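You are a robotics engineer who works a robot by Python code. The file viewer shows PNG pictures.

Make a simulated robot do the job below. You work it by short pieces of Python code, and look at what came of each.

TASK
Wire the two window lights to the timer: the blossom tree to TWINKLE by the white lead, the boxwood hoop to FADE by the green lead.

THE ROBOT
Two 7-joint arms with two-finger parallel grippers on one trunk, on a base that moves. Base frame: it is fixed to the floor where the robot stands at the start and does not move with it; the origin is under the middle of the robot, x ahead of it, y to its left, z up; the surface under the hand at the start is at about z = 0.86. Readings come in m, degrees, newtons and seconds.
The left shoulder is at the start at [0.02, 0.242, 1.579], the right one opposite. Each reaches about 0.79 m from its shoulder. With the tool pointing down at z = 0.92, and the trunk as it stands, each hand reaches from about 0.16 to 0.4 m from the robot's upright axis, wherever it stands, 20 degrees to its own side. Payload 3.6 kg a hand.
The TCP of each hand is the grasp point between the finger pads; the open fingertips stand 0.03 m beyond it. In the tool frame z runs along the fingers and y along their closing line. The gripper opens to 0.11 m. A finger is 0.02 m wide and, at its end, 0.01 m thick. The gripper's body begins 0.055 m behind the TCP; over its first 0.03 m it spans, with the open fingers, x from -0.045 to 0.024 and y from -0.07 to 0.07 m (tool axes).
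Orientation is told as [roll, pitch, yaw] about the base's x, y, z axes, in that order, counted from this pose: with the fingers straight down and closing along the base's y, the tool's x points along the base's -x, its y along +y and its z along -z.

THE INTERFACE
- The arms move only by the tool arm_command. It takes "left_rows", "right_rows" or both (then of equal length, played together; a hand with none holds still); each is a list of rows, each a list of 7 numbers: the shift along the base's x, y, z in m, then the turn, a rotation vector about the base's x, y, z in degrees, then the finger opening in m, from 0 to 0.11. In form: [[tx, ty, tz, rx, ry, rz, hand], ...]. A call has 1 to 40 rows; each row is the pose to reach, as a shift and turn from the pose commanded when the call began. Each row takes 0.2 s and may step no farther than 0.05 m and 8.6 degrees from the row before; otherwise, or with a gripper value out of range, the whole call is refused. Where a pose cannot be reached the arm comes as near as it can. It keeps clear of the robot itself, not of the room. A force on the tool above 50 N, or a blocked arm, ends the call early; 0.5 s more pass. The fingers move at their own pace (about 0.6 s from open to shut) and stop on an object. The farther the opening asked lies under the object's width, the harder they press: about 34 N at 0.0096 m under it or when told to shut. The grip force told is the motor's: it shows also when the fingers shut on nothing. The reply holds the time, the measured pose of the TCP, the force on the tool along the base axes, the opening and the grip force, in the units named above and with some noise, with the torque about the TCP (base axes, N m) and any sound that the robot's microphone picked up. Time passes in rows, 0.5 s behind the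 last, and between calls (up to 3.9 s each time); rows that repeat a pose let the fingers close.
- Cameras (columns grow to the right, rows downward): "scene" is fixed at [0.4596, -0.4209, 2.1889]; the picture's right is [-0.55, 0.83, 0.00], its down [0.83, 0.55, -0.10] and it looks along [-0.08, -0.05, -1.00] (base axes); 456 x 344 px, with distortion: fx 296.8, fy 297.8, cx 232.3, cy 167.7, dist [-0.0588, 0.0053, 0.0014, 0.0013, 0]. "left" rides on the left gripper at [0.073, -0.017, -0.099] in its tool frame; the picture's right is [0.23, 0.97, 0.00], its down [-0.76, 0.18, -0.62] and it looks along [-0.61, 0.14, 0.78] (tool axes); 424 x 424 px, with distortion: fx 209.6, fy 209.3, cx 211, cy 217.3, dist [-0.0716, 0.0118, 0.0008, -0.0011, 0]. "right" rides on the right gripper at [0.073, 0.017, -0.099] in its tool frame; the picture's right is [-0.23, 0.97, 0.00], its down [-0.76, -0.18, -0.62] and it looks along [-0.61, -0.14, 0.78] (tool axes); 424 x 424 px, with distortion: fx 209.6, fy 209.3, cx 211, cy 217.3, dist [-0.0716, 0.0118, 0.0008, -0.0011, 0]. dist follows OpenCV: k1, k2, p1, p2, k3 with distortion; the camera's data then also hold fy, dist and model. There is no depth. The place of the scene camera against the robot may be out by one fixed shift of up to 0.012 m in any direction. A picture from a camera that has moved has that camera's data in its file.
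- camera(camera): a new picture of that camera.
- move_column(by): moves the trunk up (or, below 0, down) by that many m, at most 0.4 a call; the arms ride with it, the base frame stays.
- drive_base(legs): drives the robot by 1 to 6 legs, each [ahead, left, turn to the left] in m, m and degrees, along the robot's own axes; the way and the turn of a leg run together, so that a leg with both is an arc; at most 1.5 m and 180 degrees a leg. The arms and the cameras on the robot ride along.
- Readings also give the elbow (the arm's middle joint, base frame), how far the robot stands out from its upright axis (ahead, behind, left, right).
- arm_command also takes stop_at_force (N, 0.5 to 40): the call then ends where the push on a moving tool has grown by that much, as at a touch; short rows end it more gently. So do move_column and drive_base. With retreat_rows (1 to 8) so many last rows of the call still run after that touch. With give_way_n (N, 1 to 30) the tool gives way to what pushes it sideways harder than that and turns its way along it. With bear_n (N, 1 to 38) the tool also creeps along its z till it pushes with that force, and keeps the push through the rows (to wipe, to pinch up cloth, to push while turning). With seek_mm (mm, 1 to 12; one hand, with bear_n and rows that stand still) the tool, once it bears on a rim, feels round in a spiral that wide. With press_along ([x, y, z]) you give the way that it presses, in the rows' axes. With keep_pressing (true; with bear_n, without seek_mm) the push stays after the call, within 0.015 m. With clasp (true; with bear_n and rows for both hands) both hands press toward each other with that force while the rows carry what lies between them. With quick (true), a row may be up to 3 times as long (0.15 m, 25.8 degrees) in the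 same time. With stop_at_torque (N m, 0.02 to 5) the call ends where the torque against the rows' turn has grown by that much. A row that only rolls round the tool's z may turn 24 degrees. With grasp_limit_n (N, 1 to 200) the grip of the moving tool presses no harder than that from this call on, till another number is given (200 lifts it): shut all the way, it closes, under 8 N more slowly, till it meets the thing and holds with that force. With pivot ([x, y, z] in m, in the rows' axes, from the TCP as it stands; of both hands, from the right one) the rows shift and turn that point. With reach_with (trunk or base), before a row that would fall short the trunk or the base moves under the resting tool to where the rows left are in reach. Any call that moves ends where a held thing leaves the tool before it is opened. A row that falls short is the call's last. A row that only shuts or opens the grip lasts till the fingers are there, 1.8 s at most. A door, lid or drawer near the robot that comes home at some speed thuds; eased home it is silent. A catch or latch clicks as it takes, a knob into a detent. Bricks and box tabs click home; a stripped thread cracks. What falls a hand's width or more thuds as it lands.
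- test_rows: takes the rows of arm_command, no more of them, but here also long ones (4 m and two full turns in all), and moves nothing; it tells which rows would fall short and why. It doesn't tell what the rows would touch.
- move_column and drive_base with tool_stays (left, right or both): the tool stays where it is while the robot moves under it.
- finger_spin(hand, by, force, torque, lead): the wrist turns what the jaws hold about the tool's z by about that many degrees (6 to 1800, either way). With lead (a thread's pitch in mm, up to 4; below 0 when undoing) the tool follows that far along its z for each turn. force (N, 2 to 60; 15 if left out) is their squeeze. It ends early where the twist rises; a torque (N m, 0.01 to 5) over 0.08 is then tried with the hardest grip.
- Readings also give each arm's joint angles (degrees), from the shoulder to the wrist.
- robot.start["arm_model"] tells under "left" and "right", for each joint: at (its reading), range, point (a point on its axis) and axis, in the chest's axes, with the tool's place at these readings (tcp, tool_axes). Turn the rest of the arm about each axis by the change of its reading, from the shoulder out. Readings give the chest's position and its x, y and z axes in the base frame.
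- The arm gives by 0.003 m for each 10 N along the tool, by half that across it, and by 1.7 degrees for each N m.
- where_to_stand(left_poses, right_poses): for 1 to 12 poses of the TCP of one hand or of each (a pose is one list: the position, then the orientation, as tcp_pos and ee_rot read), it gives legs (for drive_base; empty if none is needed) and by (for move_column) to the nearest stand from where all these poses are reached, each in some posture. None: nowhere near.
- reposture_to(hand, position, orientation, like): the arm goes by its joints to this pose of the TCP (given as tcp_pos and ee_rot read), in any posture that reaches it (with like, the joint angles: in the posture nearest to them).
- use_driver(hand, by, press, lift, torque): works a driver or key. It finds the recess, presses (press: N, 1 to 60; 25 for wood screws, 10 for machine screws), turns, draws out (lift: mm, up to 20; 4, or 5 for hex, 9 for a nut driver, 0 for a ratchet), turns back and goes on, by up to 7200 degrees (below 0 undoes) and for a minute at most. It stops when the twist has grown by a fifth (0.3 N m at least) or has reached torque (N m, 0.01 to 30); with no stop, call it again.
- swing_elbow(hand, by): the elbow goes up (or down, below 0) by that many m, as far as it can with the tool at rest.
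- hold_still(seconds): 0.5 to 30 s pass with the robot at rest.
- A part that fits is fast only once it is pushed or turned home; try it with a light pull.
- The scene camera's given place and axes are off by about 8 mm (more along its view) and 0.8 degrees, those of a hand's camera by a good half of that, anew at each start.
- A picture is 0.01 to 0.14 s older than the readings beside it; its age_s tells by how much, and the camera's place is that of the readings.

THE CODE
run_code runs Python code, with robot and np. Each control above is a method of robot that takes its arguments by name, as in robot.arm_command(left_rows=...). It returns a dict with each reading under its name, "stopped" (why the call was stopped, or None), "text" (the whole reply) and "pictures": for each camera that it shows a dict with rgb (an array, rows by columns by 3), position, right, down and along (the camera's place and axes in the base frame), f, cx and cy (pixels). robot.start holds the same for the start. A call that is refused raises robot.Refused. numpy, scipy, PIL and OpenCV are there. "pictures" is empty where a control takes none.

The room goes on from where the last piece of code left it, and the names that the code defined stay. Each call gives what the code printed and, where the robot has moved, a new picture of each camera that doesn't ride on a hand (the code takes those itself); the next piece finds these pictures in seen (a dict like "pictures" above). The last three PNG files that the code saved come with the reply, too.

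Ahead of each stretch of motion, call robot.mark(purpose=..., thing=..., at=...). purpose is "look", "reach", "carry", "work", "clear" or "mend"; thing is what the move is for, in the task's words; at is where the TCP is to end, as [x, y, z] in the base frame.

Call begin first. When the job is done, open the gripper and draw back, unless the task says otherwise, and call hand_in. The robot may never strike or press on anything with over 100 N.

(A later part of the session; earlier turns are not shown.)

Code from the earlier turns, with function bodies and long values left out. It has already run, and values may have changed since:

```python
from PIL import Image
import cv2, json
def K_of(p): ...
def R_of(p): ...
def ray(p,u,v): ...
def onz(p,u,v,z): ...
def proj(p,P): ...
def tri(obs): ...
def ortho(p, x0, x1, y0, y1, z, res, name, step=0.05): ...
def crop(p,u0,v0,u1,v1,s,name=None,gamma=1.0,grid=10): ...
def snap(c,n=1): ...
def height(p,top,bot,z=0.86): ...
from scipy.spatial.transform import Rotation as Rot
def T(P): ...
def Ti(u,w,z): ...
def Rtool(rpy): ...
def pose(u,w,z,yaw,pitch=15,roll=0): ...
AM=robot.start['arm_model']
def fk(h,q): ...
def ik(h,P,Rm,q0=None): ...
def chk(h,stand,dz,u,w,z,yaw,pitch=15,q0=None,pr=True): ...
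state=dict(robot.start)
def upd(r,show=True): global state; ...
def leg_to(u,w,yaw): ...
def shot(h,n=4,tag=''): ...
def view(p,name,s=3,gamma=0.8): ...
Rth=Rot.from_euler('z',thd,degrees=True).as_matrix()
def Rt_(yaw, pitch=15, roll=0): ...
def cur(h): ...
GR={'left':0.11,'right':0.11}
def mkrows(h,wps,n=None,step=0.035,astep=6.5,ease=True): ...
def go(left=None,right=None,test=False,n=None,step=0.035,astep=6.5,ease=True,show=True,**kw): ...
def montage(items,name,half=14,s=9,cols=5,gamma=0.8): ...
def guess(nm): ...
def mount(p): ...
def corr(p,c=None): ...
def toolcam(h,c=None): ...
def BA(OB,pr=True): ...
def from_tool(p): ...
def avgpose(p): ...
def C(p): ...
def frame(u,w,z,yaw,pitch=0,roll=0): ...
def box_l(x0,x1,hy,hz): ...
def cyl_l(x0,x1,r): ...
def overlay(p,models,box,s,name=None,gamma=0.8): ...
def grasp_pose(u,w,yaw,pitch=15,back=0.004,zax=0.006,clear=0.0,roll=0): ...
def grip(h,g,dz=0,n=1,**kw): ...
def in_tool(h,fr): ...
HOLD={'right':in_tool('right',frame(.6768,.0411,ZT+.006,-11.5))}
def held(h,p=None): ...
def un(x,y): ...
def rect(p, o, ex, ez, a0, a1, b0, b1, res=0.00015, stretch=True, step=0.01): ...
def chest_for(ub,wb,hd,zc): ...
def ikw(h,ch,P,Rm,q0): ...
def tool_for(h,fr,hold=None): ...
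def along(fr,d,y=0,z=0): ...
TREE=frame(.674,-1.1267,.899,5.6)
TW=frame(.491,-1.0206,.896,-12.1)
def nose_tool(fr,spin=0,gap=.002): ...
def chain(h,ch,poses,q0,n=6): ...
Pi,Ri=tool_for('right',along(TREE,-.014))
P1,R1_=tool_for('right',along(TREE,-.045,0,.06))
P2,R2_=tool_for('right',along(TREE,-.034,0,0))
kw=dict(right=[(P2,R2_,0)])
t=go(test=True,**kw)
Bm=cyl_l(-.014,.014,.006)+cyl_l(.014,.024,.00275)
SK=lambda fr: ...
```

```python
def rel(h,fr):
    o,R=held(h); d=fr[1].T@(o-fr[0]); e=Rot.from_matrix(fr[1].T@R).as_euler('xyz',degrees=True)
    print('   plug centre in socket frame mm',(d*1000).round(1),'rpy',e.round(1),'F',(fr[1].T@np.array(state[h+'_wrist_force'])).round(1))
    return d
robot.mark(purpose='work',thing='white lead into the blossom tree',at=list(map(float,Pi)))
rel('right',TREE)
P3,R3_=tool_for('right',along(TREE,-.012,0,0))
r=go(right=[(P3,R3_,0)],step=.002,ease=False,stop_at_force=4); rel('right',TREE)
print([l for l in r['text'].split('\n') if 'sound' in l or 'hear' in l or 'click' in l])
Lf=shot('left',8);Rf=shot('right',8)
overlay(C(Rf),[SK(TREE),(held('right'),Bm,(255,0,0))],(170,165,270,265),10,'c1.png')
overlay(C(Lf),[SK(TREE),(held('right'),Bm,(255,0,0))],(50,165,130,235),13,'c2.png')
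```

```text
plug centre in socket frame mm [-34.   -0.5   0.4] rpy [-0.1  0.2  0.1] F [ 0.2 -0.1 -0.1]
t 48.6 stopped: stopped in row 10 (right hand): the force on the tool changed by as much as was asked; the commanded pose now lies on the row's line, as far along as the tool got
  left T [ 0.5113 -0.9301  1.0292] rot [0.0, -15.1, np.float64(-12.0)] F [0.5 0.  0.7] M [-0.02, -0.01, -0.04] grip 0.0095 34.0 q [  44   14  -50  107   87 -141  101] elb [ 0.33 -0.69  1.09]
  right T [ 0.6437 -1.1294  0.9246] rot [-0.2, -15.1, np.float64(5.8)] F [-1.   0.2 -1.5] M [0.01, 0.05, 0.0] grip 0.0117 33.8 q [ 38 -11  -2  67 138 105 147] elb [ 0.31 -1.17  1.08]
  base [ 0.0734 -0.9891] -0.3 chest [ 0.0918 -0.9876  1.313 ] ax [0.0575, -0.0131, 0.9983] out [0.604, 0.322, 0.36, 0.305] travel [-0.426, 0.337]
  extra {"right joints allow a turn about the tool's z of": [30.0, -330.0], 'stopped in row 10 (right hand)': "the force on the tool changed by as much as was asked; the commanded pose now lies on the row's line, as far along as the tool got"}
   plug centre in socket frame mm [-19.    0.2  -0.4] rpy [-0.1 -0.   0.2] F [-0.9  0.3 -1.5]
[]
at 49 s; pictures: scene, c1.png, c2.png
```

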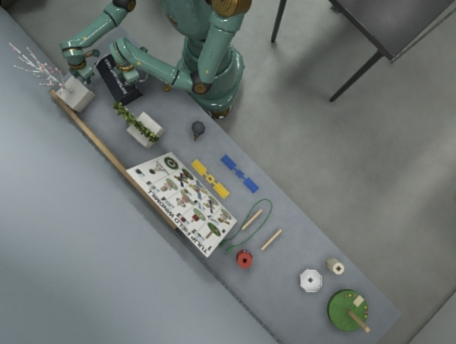

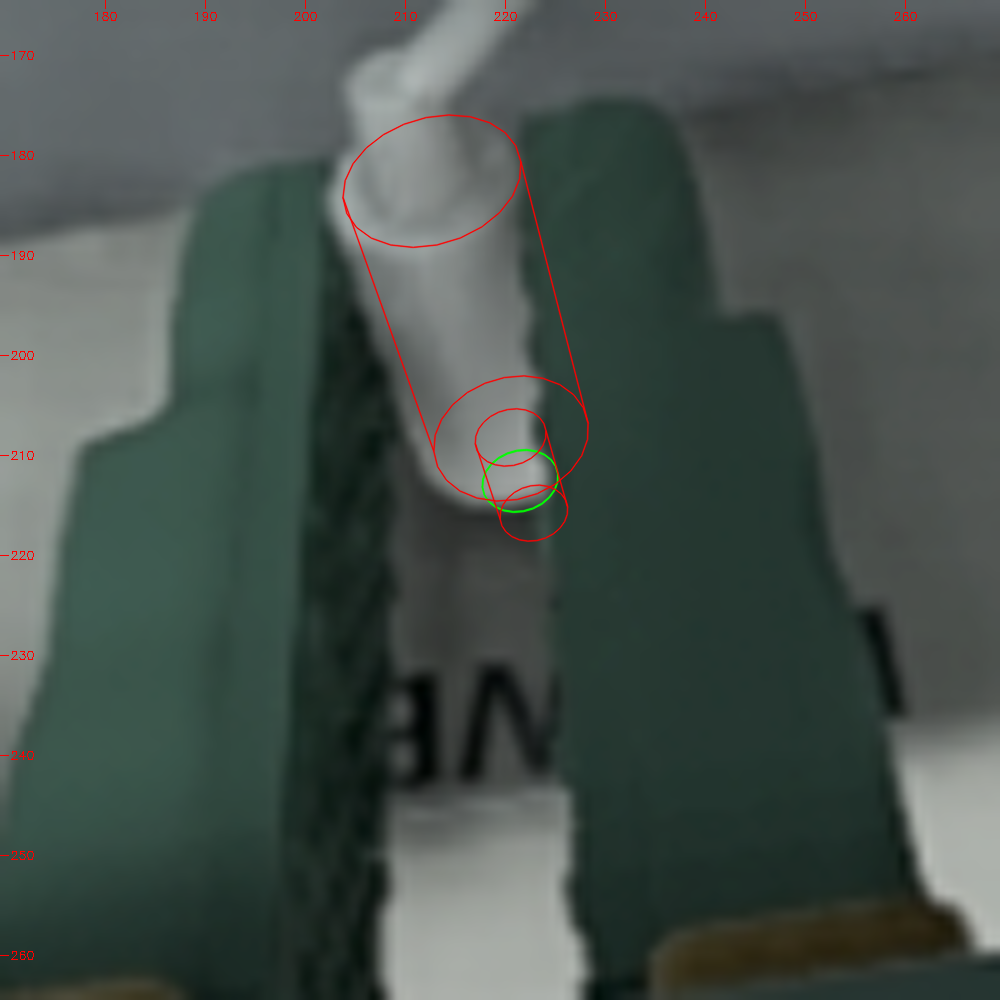

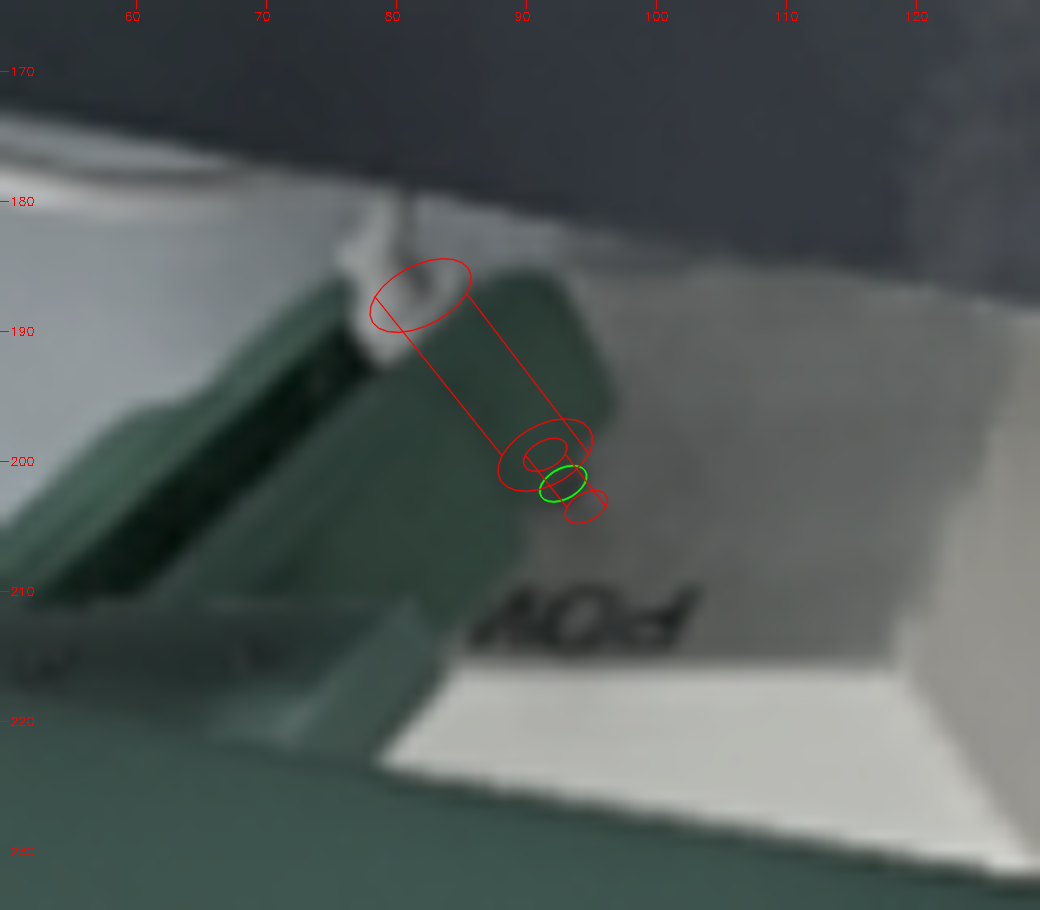

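```python
def push(h,fr,d,n,**kw):
    a=fr[1][:,0]; rows=[list(map(float,a*d*(i+1)/n))+[0,0,0,GR[h]] for i in range(n)]
    r=upd(robot.arm_command(**{h+'_rows':rows},**kw)); rel(h,fr); return r
r=push('right',TREE,.011,8,stop_at_force=16)
Lg=shot('left',8);Rg=shot('right',8)
overlay(C(Rg),[SK(TREE),(held('right'),Bm,(255,0,0))],(170,165,270,265),10,'c1.png')
overlay(C(Lg),[SK(TREE),(held('right'),Bm,(255,0,0))],(50,165,130,235),13,'c2.png')
```

```text
t 50.6 stopped: None
  left T [ 0.5105 -0.9301  1.0289] rot [0.0, -15.1, np.float64(-12.0)] F [0.4 0.6 0.1] M [0.0, 0.0, 0.01] grip 0.0095 34.2 q [  44   14  -50  107   87 -141  101] elb [ 0.33 -0.69  1.09]
  right T [ 0.6515 -1.1289  0.9254] rot [-0.2, -14.9, np.float64(5.1)] F [-10.   -1.2   0.3] M [0.02, 0.2, -0.03] grip 0.0117 33.9 q [ 40 -12   0  63 138 103 148] elb [ 0.32 -1.16  1.08]
  base [ 0.0734 -0.9891] -0.3 chest [ 0.0906 -0.9867  1.3134] ax [0.0563, -0.013, 0.9983] out [0.612, 0.322, 0.36, 0.305] travel [-0.426, 0.337]
  extra {"right joints allow a turn about the tool's z of": [30.0, -330.0], 'heard': 'snap'}
   plug centre in socket frame mm [-11.3  -0.2   0.4] rpy [-0.1  0.2 -0.5] F [-10.   -0.2   0.3]
at 51 s; pictures: scene, c1.png, c2.png
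```

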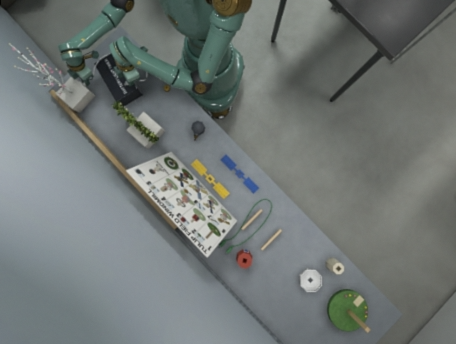

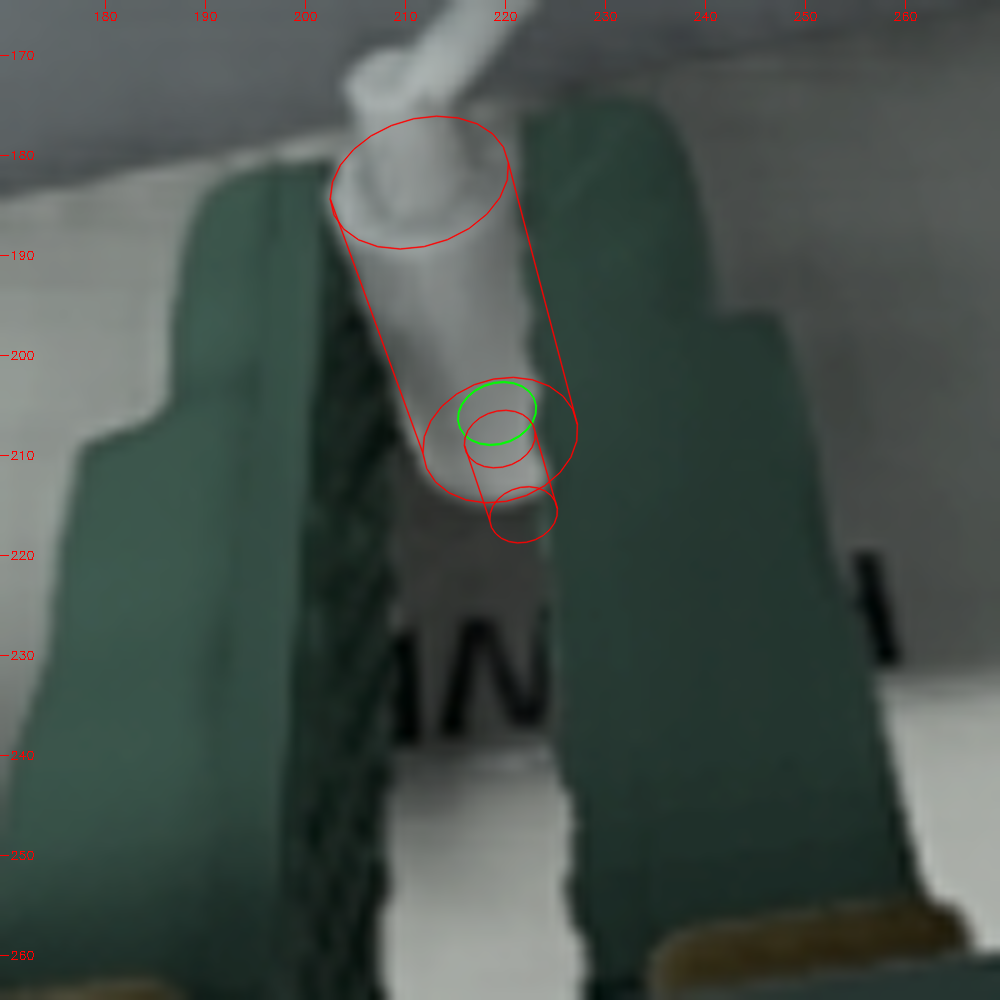

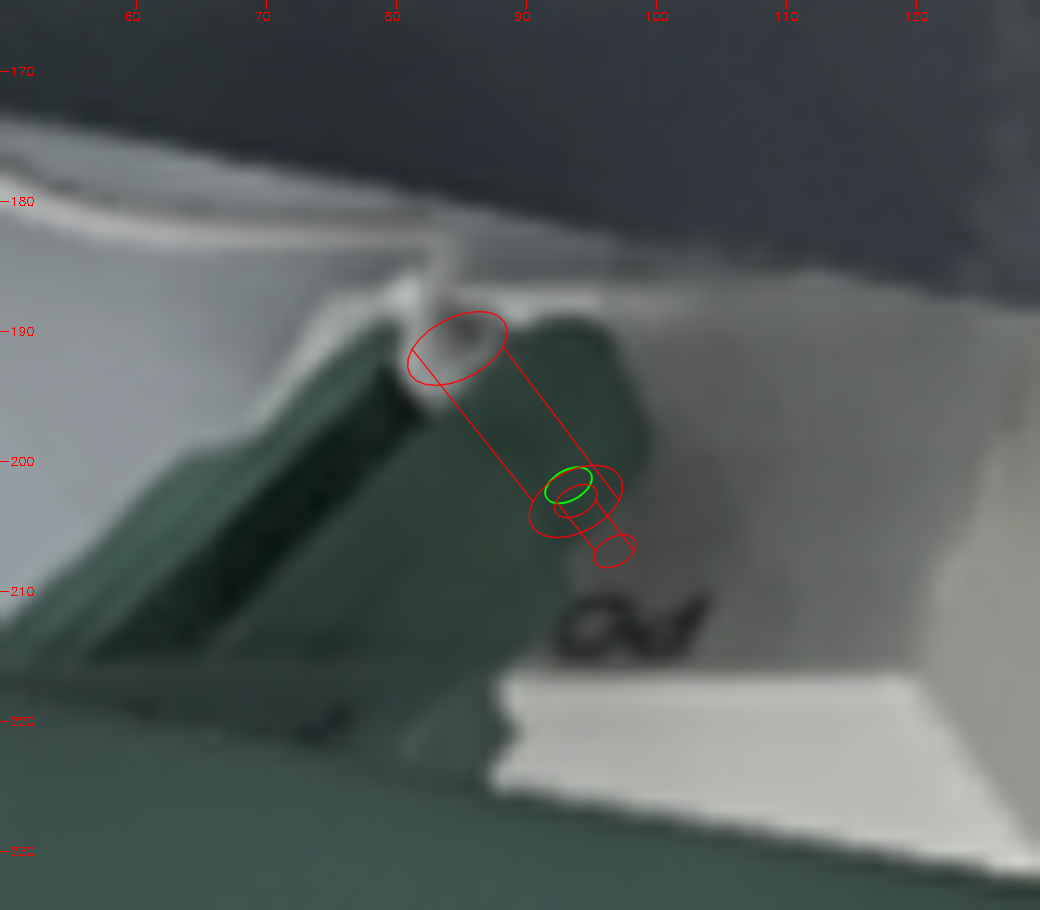

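```python
a=TREE[1][:,0]
rows=[list(map(float,-a*d))+[0,0,0,0] for d in (.0015,.003,.0042,.0042,.0042,.0042)]
r=upd(robot.arm_command(right_rows=rows)); rel('right',TREE); print(TREE[1].T@np.array(r['right_mean force']))
```

```text
t 51.8 stopped: None
  left T [ 0.5108 -0.9306  1.0295] rot [0.0, -15.0, np.float64(-12.0)] F [-0.4 -0.2  0. ] M [0.01, 0.0, -0.01] grip 0.0095 34.2 q [  44   14  -50  107   87 -141  101] elb [ 0.33 -0.69  1.09]
  right T [ 0.6512 -1.1289  0.9252] rot [-0.3, -15.6, np.float64(5.3)] F [ 2.4  0.2 -1.3] M [0.0, -0.02, -0.02] grip 0.0117 34.0 q [ 39 -12  -1  65 138 103 148] elb [ 0.31 -1.17  1.08]
  base [ 0.0735 -0.9891] -0.3 chest [ 0.092  -0.9871  1.3135] ax [0.058, -0.0132, 0.9982] out [0.611, 0.322, 0.36, 0.305] travel [-0.426, 0.337]
  extra {'left_mean force': [-0.05, 0.06, 0.16], 'right_mean force': [2.51, -0.37, -1.95], "right joints allow a turn about the tool's z of": [30.0, -330.0]}
   plug centre in socket frame mm [-11.3  -0.3   0.3] rpy [-0.2 -0.5 -0.4] F [ 2.4 -0.  -1.3]
[ 2.53636974 -0.06187504 -1.95      ]
at 52 s; pictures: scene
```

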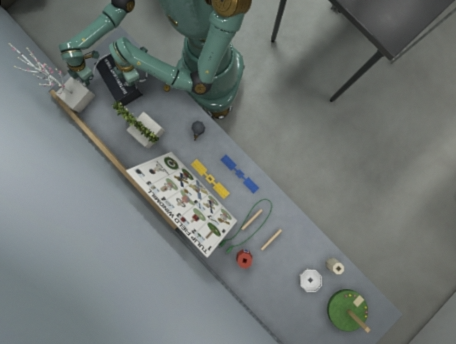

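```python
Lh=shot('left',4);Rh=shot('right',4);Sh=shot('scene',6)
Image.fromarray(np.hstack([cv2.resize(p['rgb'][:290][::-1,::-1],None,fx=2,fy=2,interpolation=cv2.INTER_CUBIC) for p in (Lh,Rh)])).save('c1.png')
crop(Sh,40,0,200,140,7,'c2.png',.7)
# quick numeric IK for searching
def fkJ(h,q):
    m=AMn[h]; R=np.eye(3); t=np.zeros(3); ps=np.zeros((7,3)); ax=np.zeros((7,3))
    for i in range(7):
        p=m[0][i]; a=m[1][i]; ps[i]=R@p+t; ax[i]=R@a; th=np.radians(q[i]-m[2][i]); Kx=m[5][i]
        Ri=np.eye(3)+np.sin(th)*Kx+(1-np.cos(th))*Kx@Kx; t=R@(p-Ri@p)+t; R=R@Ri
    P=R@m[3]+t
    return P,R@m[4],np.vstack([np.cross(ax,P-ps).T,ax.T]),ps
def skew(a): return np.array([[0,-a[2],a[1]],[a[2],0,-a[0]],[-a[1],a[0],0]])
AMn={}
for h in ('left','right'):
    m=AM[h]; ax=np.array(m['axis']); ax/=np.linalg.norm(ax,axis=1)[:,None]
    AMn[h]=(np.array(m['point']),ax,np.array(m['at']),np.array(m['tcp']),Rot.from_matrix(np.array(m['tool_axes']).T).as_matrix(),[skew(a) for a in ax],np.array(m['range']))
def fik(h,P,Rm,q,it=25,center=0.15):
    lo,hi=AMn[h][6].T.copy(); lo=lo+2; hi=hi-2; lo[1]=-14; q=np.array(q,float); mid=(lo+hi)/2; half=(hi-lo)/2
    for k in range(it):
        p,R,J,ps=fkJ(h,q); e=np.r_[P-p,cv2.Rodrigues(Rm@R.T)[0].ravel()*.2]; J=J*np.r_[1,1,1,.2,.2,.2][:,None]
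        x=(q-mid)/half; w=np.ones(7); g=-x**5*center
        for _ in range(2):
            Jw=J*w; Ji=Jw.T@np.linalg.inv(Jw@Jw.T+1e-5*np.eye(6)); dq=(Ji@e+(np.eye(7)-Ji@Jw)@(g*w)*(k<it-3))*w
            bad=((q>=hi-1e-6)&(dq>0))|((q<=lo+1e-6)&(dq<0))
            if not bad.any(): break
            w[bad]=0
        mx=np.abs(dq).max(); dq=dq*min(1,.3/(mx+1e-9)); q=np.clip(q+np.degrees(dq),lo,hi)
    p,R,J,ps=fkJ(h,q); e=np.r_[P-p,cv2.Rodrigues(Rm@R.T)[0].ravel()*.2]
    return q,np.linalg.norm(e)*1000,ps
def chain(h,ch,poses,q0,n=5,it=7):
    out=[];q=np.array(q0,float); p,R,_,_=fkJ(h,q); Pp,Rp=ch[0]+ch[1]@p,ch[1]@R
    for P,Rm in poses:
        rv=Rot.from_matrix(Rm@Rp.T).as_rotvec(); em=0
        for t in np.arange(1,n+1)/n:
            q,e,ps=fik(h,ch[1].T@(Pp+(P-Pp)*t-ch[0]),ch[1].T@cv2.Rodrigues(rv*t)[0]@Rp,q,it); em=max(em,e)
        lo,hi=AMn[h][6].T
        Pp,Rp=P,Rm; out.append((round(float(em),1),round(float(np.minimum(q-lo,hi-q).min())),q.round(0).astype(int).tolist(),T(ch[0]+ch[1]@ps[3]).round(2).tolist()))
    return out
def chest_now(): return np.array(state['chest position']),np.array(state['chest axes']).T
ch=chest_now(); import time; t0=time.time(); res=[]
up=(Ti(.6,-1.16,1.03),Rt_(5))
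for yaw in (-70,-90,-110,-130):
  for pit in (10,30,50):
    for u,w in ((.45,-1.0),(.53,-1.0)):
        HF=frame(u,w,1.02,yaw,pit); oL=chain('left',ch,[tool_for('left',HF)],state['left_joint angles'])
        if oL[0][0]>3: continue
        for s0,s1 in ((0,90),(90,180),(180,270),(0,-90)):
            oR=chain('right',ch,[up,nose_tool(HF,s0),nose_tool(HF,s1)],state['right_joint angles'],4)
            res.append((max(oR[1][0],oR[2][0]),-min(oL[0][1],oR[1][1],oR[2][1]),yaw,pit,u,s0,s1,oL[0][2:],oR[1][2:],oR[2][2:]))
res.sort(key=lambda r:(r[0]>3,r[1] if r[0]<=3 else r[0])); print(time.time()-t0,len(res))
for r_ in res[:14]: print(r_)
```

```text
7.504607915878296 96
(0.0, -4, -70, 50, 0.53, 180, 270, ([32, 30, -48, 105, 82, -48, -18], [0.26, -0.61, 1.08]), ([41, -5, -11, 82, 160, 158, 36], [0.32, -1.2, 1.08]), ([41, -5, -11, 82, 160, 158, -54], [0.32, -1.2, 1.08]))
(0.0, -4, -90, 50, 0.45, 180, 270, ([25, 30, -41, 109, 104, -68, -34], [0.24, -0.61, 1.06]), ([20, -3, -13, 117, 160, 153, 65], [0.23, -1.21, 1.02]), ([20, -3, -13, 117, 160, 153, -25], [0.23, -1.21, 1.02]))
(0.0, -4, -90, 50, 0.53, 90, 180, ([34, 21, -37, 89, 111, -77, -40], [0.29, -0.65, 1.07]), ([31, -14, -1, 97, 142, 159, 134], [0.28, -1.16, 1.06]), ([32, -8, -7, 97, 160, 148, 59], [0.28, -1.19, 1.05]))
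(0.0, -4, -90, 50, 0.53, 180, 270, ([34, 21, -37, 89, 111, -77, -40], [0.29, -0.65, 1.07]), ([32, -8, -7, 97, 160, 148, 59], [0.28, -1.19, 1.05]), ([32, -8, -7, 97, 160, 148, -30], [0.28, -1.19, 1.05]))
(0.0, -4, -110, 50, 0.45, 90, 180, ([33, 21, -38, 92, 125, -96, -41], [0.28, -0.65, 1.07]), ([10, -14, -10, 127, 143, 149, 163], [0.17, -1.15, 1.02]), ([13, -4, -16, 127, 160, 138, 92], [0.19, -1.2, 1.01]))
(0.0, -4, -110, 50, 0.45, 180, 270, ([33, 21, -38, 92, 125, -96, -41], [0.28, -0.65, 1.07]), ([12, -6, -15, 127, 155, 141, 87], [0.18, -1.19, 1.01]), ([13, -3, -16, 127, 160, 138, 2], [0.19, -1.2, 1.01]))
(0.0, -4, -110, 50, 0.53, 90, 180, ([44, 12, -36, 68, 129, -105, -47], [0.33, -0.7, 1.1]), ([23, -14, -6, 110, 151, 140, 167], [0.24, -1.15, 1.04]), ([24, -9, -10, 110, 160, 135, 86], [0.24, -1.18, 1.03]))
(0.0, -4, -110, 50, 0.53, 180, 270, ([44, 12, -36, 68, 129, -105, -47], [0.33, -0.7, 1.1]), ([23, -10, -9, 110, 158, 136, 83], [0.24, -1.17, 1.03]), ([24, -9, -10, 110, 160, 135, -4], [0.24, -1.18, 1.03]))
(0.0, -4, -130, 50, 0.45, 180, 270, ([45, 13, -44, 73, 142, -120, -45], [0.33, -0.69, 1.1]), ([5, -8, -22, 134, 146, 129, 110], [0.15, -1.18, 1.01]), ([12, 7, -31, 134, 160, 120, 43], [0.18, -1.25, 1.01]))
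(0.0, -4, -130, 50, 0.53, 180, 270, ([60, 0, -39, 34, 143, -133, -54], [0.39, -0.76, 1.16]), ([17, -11, -15, 118, 152, 124, 109], [0.21, -1.16, 1.02]), ([19, -3, -20, 118, 160, 120, 30], [0.22, -1.2, 1.02]))
(0.0, -2, -70, 30, 0.53, 90, 180, ([39, 24, -48, 107, 79, -80, 8], [0.3, -0.64, 1.09]), ([40, -9, 5, 72, 162, 162, 112], [0.32, -1.19, 1.08]), ([40, -9, 5, 72, 162, 162, 22], [0.32, -1.19, 1.08]))
(0.0, -2, -70, 30, 0.53, 180, 270, ([39, 24, -48, 107, 79, -80, 8], [0.3, -0.64, 1.09]), ([40, -9, 5, 72, 162, 162, 22], [0.32, -1.19, 1.08]), ([40, -9, 5, 72, 162, 162, -68], [0.32, -1.19, 1.08]))
(0.0, -2, -70, 50, 0.53, 90, 180, ([32, 30, -48, 105, 82, -48, -18], [0.26, -0.61, 1.08]), ([41, -6, -9, 82, 155, 162, 122], [0.32, -1.19, 1.08]), ([41, -5, -11, 82, 160, 158, 36], [0.32, -1.2, 1.08]))
(0.0, -2, -90, 50, 0.45, 90, 180, ([25, 30, -41, 109, 104, -68, -34], [0.24, -0.61, 1.06]), ([19, -7, -10, 117, 148, 162, 143], [0.22, -1.19, 1.02]), ([20, -3, -13, 117, 160, 153, 65], [0.23, -1.21, 1.02]))
at 52 s; pictures: c1.png, c2.png
```

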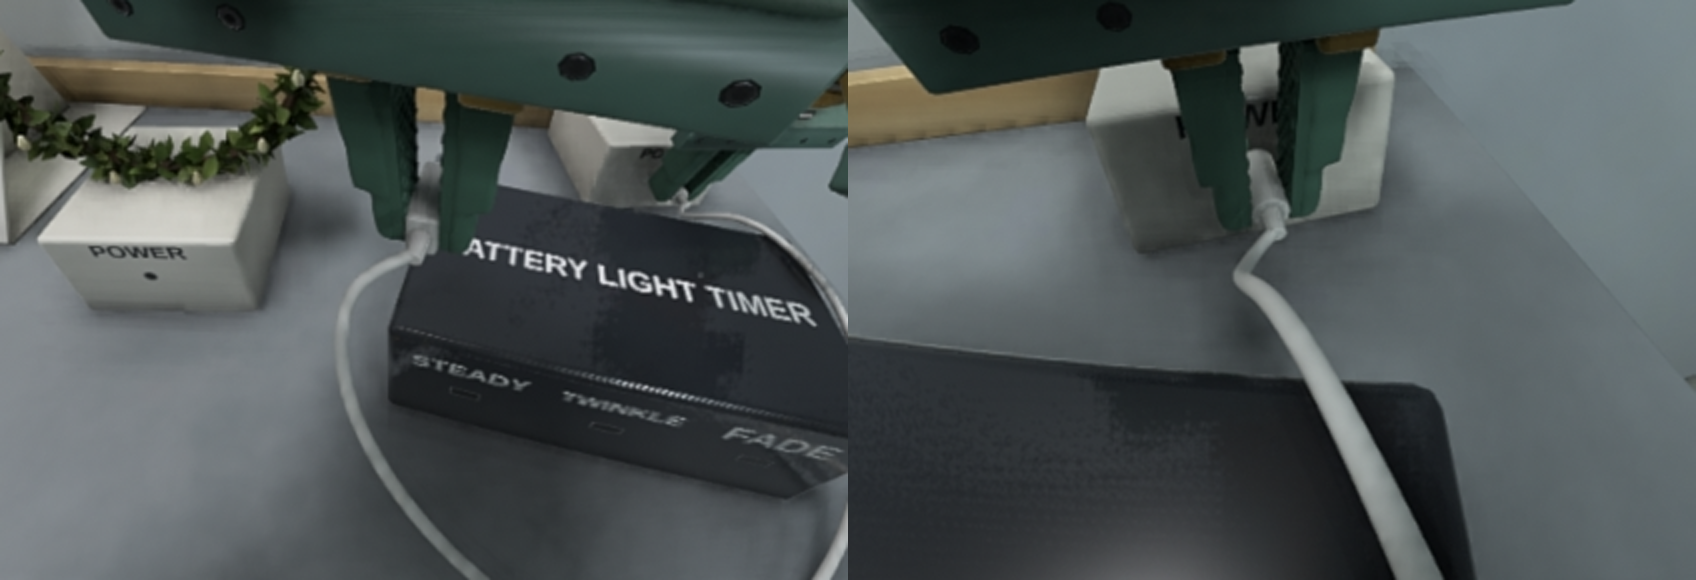

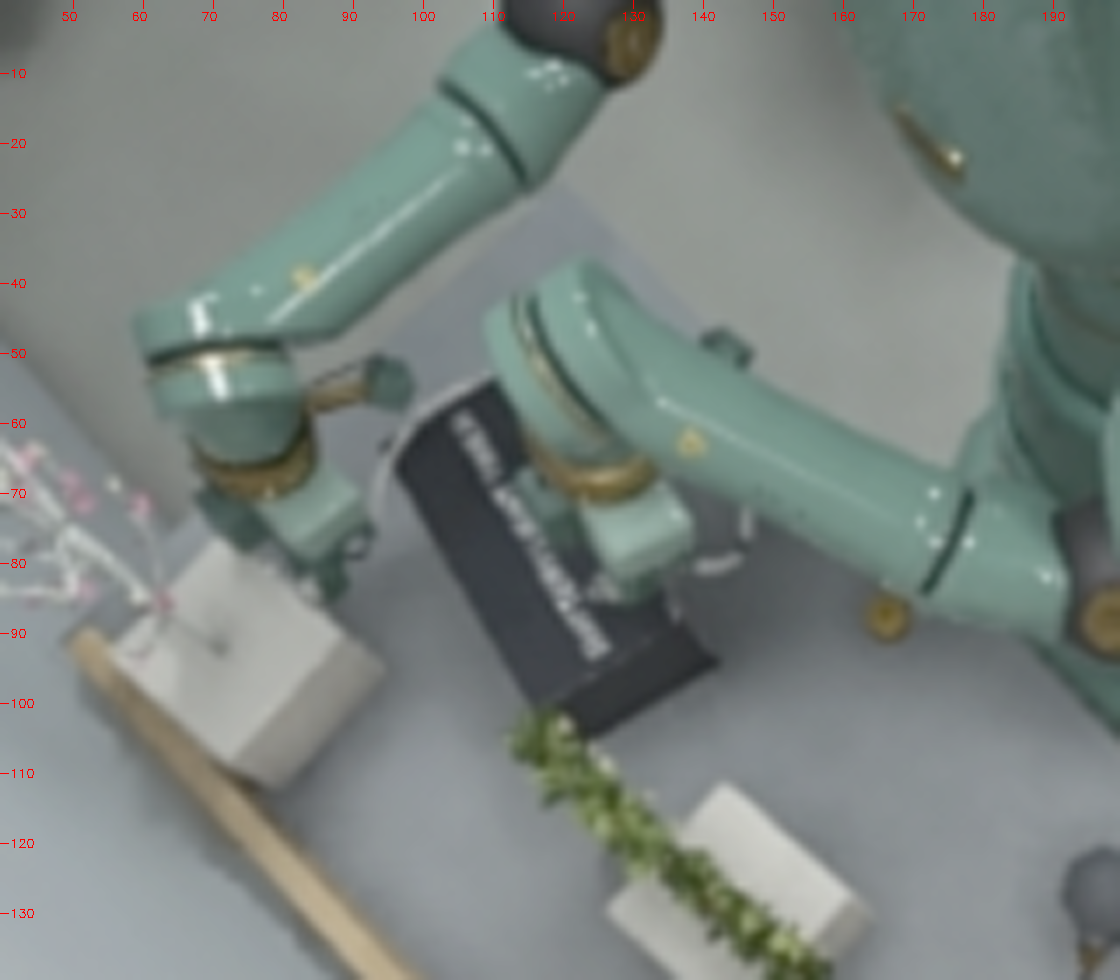

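```python
HF=frame(.505,-1.0,1.03,-98,50)
Pc,Rc_=cur('right')
PLh,RLh=tool_for('left',HF); Pn,Rn=nose_tool(HF,180,.035)
print(T(PLh),T(Pn))
def slerp(Ra,Rb,t): return Rot.from_rotvec(Rot.from_matrix(Rb@Ra.T).as_rotvec()*t).as_matrix()@Ra
wpR=[(Pc+Ti(-.018,0,.05),Rc_,.03),(Ti(.58,-1.125,1.045),slerp(Rc_,Rn,.25),.03),(Pn,Rn,.024)]
for o in chain('right',ch,[w[:2] for w in wpR]+[nose_tool(HF,180),nose_tool(HF,90),nose_tool(HF,180),nose_tool(HF,270)],state['right_joint angles']): print(o)
print(chain('left',ch,[(PLh,RLh)],state['left_joint angles']))
g0=GR['right']; GR['right']=.03
kw=dict(left=[(PLh,RLh,0)],right=wpR)
go(test=True,**kw)
go(test=True,left=[(PLh,RLh,0),(PLh+[0,0,1e-4],RLh,0)],right=wpR+[(*nose_tool(HF,180),.02)],astep=8)
GR['right']=g0
```

```text
[ 0.5088 -0.9738  1.038 ] [ 0.4979 -1.0503  1.0905]
(0.0, 11, [38, -12, -3, 77, 131, 119, 140], [0.31, -1.17, 1.08])
(0.0, 19, [33, -4, -9, 101, 134, 143, 115], [0.29, -1.21, 1.06])
(0.0, 5, [29, -3, -9, 112, 159, 154, 70], [0.27, -1.21, 1.04])
(0.0, 11, [25, -9, -8, 109, 153, 151, 66], [0.25, -1.18, 1.04])
(0.0, 5, [25, -14, -4, 109, 141, 159, 144], [0.25, -1.15, 1.04])
(0.0, 4, [26, -6, -10, 109, 160, 146, 72], [0.26, -1.19, 1.04])
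(0.0, 4, [26, -6, -10, 109, 160, 146, -18], [0.26, -1.19, 1.04])
[(0.0, 43, [35, 20, -36, 90, 117, -87, -39], [0.29, -0.65, 1.07])]
19 rows: every row is in reach
16 rows: every row is in reach
at 52 s; pictures: scene
```

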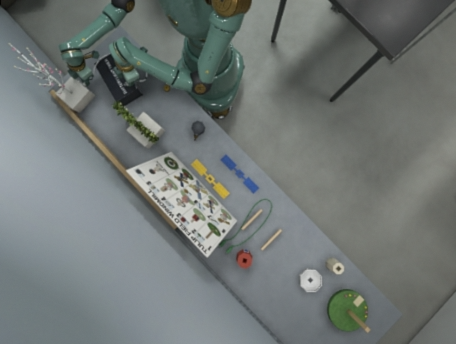

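```python
HF=frame(.475,-1.0,1.03,-94,52)
PLh,RLh=tool_for('left',HF); Pn,Rn=nose_tool(HF,180,.035)
print('left wrist',T(PLh-.19*RLh[:,2]))
wpR=[(Pc+Ti(-.018,0,.05),Rc_,.03),(Ti(.565,-1.125,1.045),slerp(Rc_,Rn,.25),.03),(Pn,Rn,.024)]
for o in chain('right',ch,[w[:2] for w in wpR]+[nose_tool(HF,180),nose_tool(HF,90),nose_tool(HF,180),nose_tool(HF,270)],state['right_joint angles']): print(o)
GR['right']=.03; kw=dict(left=[(PLh,RLh,0)],right=wpR); t=go(test=True,**kw); GR['right']=0
if 'every row' in t:
    robot.mark(purpose='clear',thing='white lead, round plug',at=list(map(float,wpR[0][0])))
    upd(robot.arm_command(right_rows=[list(map(float,a*.0008))+[0,0,0,.028]]*2)); GR['right']=.028
    robot.mark(purpose='reach',thing='white lead, flat plug, to turn it a quarter in the grip',at=list(map(float,nose_tool(HF,180)[0])))
    go(**kw)
    Li=shot('left',8);Ri_=shot('right',16)
    Am=box_l(-.014,.014,.005,.008)+box_l(.014,.026,.00225,.006)
    overlay(C(Ri_),[(held('left'),Am,(255,0,0))],(0,0,424,300),3,'c1.png');overlay(C(Li),[(held('left'),Am,(255,0,0))],(0,0,424,300),3,'c2.png')
    uv=proj(C(Ri_),along(held('left'),.02)[0])[0].astype(int); crop(Ri_,uv[0]-30,uv[1]-30,uv[0]+30,uv[1]+30,16,'c3.png',.7,5)
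```

```text
left wrist [ 0.4888 -0.799   1.1116]
(0.0, 11, [38, -12, -3, 77, 131, 119, 140], [0.31, -1.17, 1.08])
(0.0, 17, [31, -2, -11, 105, 133, 147, 114], [0.28, -1.21, 1.05])
(0.0, 4, [28, 1, -13, 117, 160, 158, 70], [0.27, -1.23, 1.04])
(0.0, 9, [24, -5, -13, 114, 154, 155, 65], [0.25, -1.2, 1.03])
(0.0, 2, [23, -8, -10, 114, 145, 162, 146], [0.24, -1.18, 1.03])
(0.0, 4, [25, -3, -14, 114, 160, 151, 71], [0.25, -1.21, 1.03])
(0.0, 4, [25, -3, -14, 114, 160, 151, -19], [0.25, -1.21, 1.03])
19 rows: every row is in reach
t 52.6 stopped: None
  left T [ 0.5103 -0.9307  1.0296] rot [0.0, -15.1, np.float64(-12.0)] F [ 0.   0.  -1.5] M [-0.01, -0.04, 0.04] grip 0.0095 34.3 q [  44   14  -50  107   87 -141  101] elb [ 0.33 -0.69  1.09]
  right T [ 0.6512 -1.1294  0.9254] rot [-0.3, -15.6, np.float64(5.3)] F [-0.5 -0.5 -0.1] M [-0.05, 0.03, -0.03] grip 0.0278 0.1 q [ 39 -12   0  64 138 103 148] elb [ 0.31 -1.17  1.08]
  base [ 0.0734 -0.9891] -0.3 chest [ 0.0912 -0.9875  1.313 ] ax [0.0576, -0.0131, 0.9983] out [0.611, 0.322, 0.36, 0.305] travel [-0.426, 0.337]
  extra {"right joints allow a turn about the tool's z of": [30.0, -330.0]}
t 57.1 stopped: None
  left T [ 0.4785 -0.9726  1.038 ] rot [-0.3, -66.9, np.float64(-93.4)] F [-0.1 -0.5 -0.9] M [-0.05, 0.01, 0.02] grip 0.0095 34.1 q [ 26  20 -30 100 111 -85 -35] elb [ 0.25 -0.65  1.05]
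  right T [ 0.4719 -1.0476  1.0929] rot [-0.1, -37.8, np.float64(86.0)] F [-0.9 -0.2  0.3] M [-0.02, -0.03, -0.02] grip 0.0237 0.0 q [ 29   3 -15 117 165 155  74] elb [ 0.27 -1.24  1.04]
  base [ 0.0734 -0.9891] -0.3 chest [ 0.091  -0.9874  1.3132] ax [0.0572, -0.013, 0.9983] out [0.479, 0.322, 0.407, 0.306] travel [-0.426, 0.337]
  extra {"left joints allow a turn about the tool's z of": [140.0, -260.0], "right joints allow a turn about the tool's z of": [110.0, -240.0]}
at 57 s; pictures: scene, c1.png, c2.png, c3.png
```

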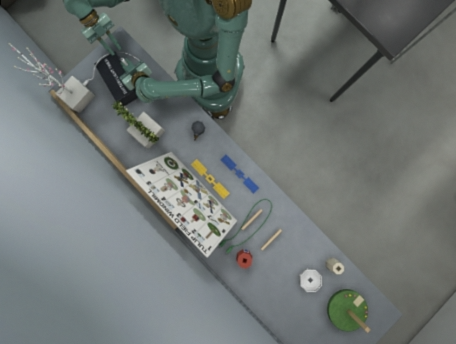

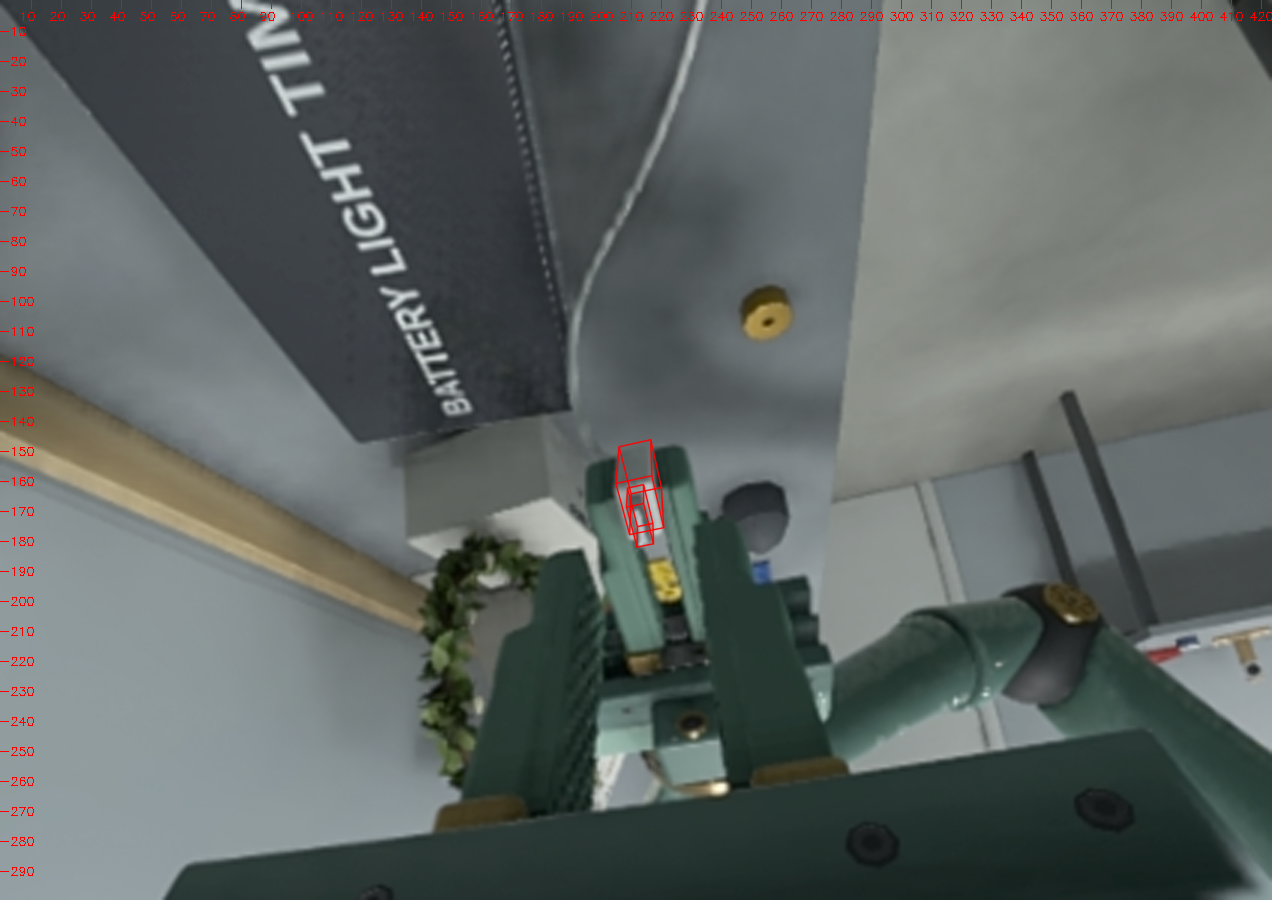

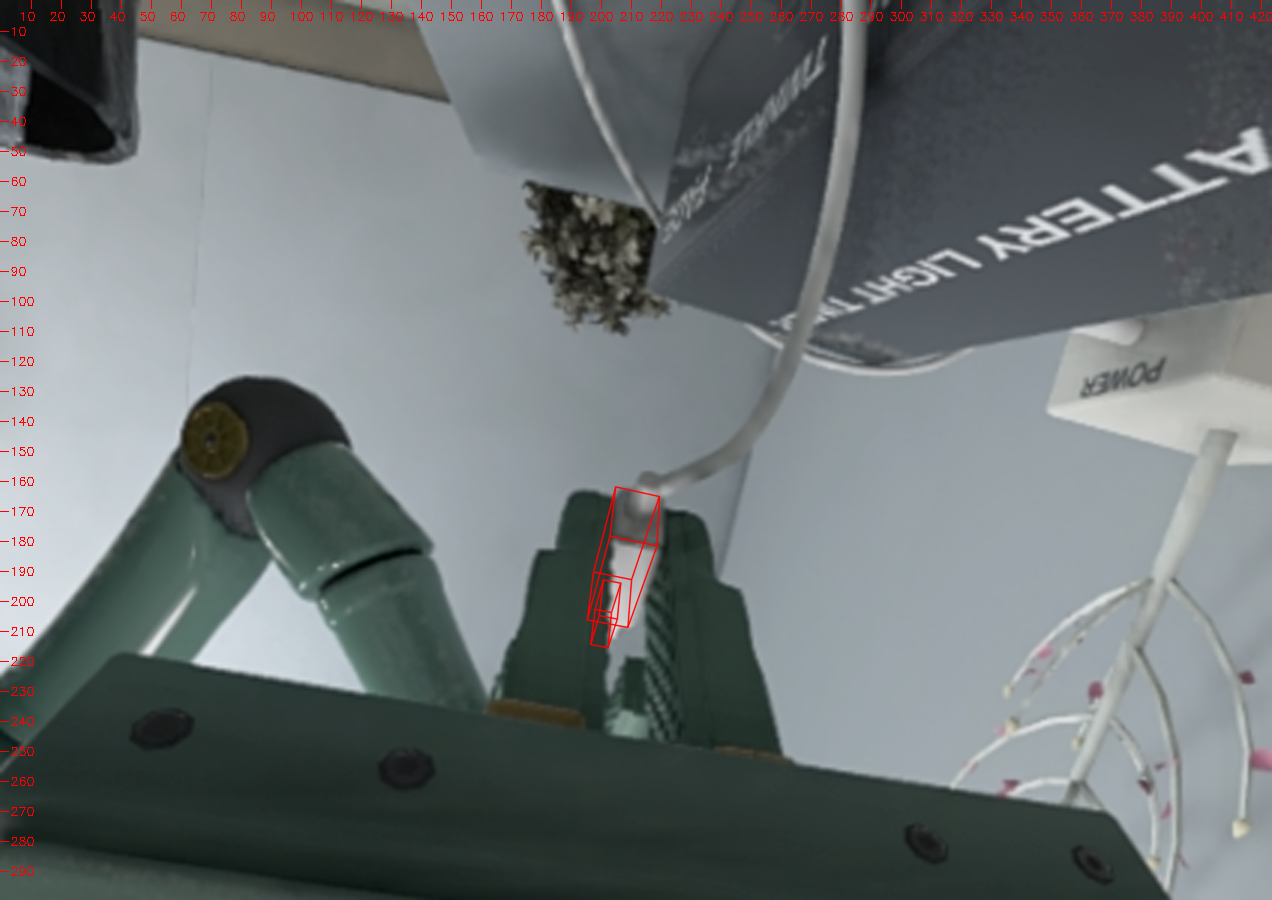

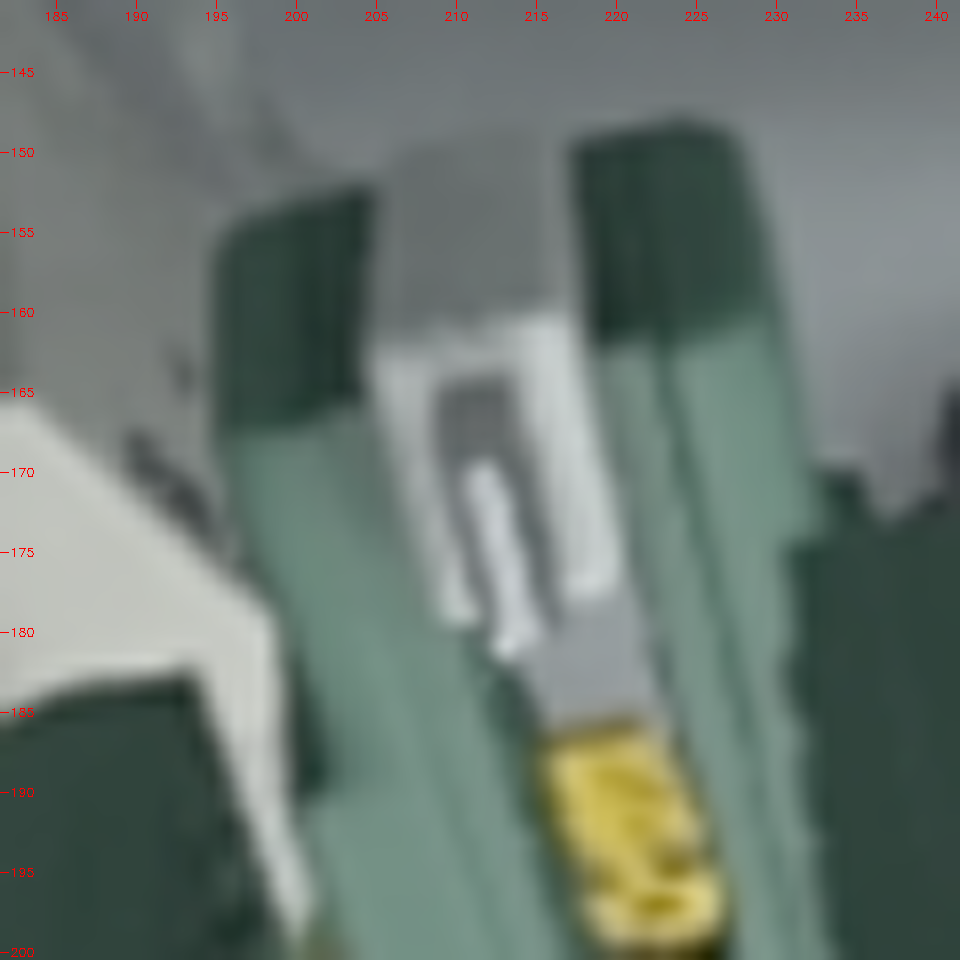

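```python
Rj=shot('right',40)
hf=held('left')
im1=overlay(C(Rj),[(hf,Am,(255,0,0))],(198,145,228,188),22,None,1.0); im2=crop(Rj,198,145,228,188,22,None,1.0,5)
o=hf[0]+hf[1][:,0]*.025
im3=rect(C(Rj),o,hf[1][:,1],hf[1][:,2],-.008,.008,-.018,.0104,res=.00003,step=.002)
im3=cv2.resize(im3,(im3.shape[1],im1.shape[0]))
Image.fromarray(np.hstack([im1,im2,im3])).save('c1.png')
print(Rj['rgb'][162:184,206:220,1])
```

```text
[[106 107 112 119 127 123 128 141 158 181 190 167  98  51]
 [135 136 136 131 136 139 137 139 157 182 193 178 121  83]
 [152 155 148 126 113 106 101 105 139 175 192 185 135  96]
 [149 156 144  99  77  71  70  81 127 172 189 191 151 102]
 [139 151 139  86  68  71  71  78 119 171 185 193 164 110]
 [127 144 134  85  72  74  75  79 111 160 179 193 175 118]
 [115 138 132  87  73  76  77  80  99 139 174 193 188 130]
 [108 130 135  94  74  83  93  77  88 121 168 187 188 141]
 [ 98 128 144 108  89 132 158  97  78 109 164 181 191 161]
 [ 93 126 142 119  98 148 177 130  81 102 153 175 192 176]
 [ 89 118 136 132  99 132 174 165  89  93 143 171 188 185]
 [ 89 109 133 144 102 113 173 176  92  82 132 169 181 188]
 [ 91 104 132 148 115 100 167 182 108  74 115 165 180 191]
 [ 97 101 125 143 138  99 149 180 140  81 107 159 178 192]
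 [102 101 118 141 155  99 129 181 162  86 101 156 183 195]
 [105 103 112 144 169 105 109 181 172  93 102 165 196 191]
 [106 105 109 145 177 135 102 169 176 114  97 142 159 153]
 [108 106 108 133 168 152 104 162 184 143  95 119 134 133]
 [110 110 108 112 112  92  96 170 188 162 115 123 132 132]
 [114 113 112 113 109  84 103 188 161 141 127 130 132 132]
 [117 112 113 115 113  89  78 102 112 129 128 130 131 130]
 [118 113 112 114 113  98  87  60  78 122 126 126 128 130]]
at 57 s; pictures: c1.png
```

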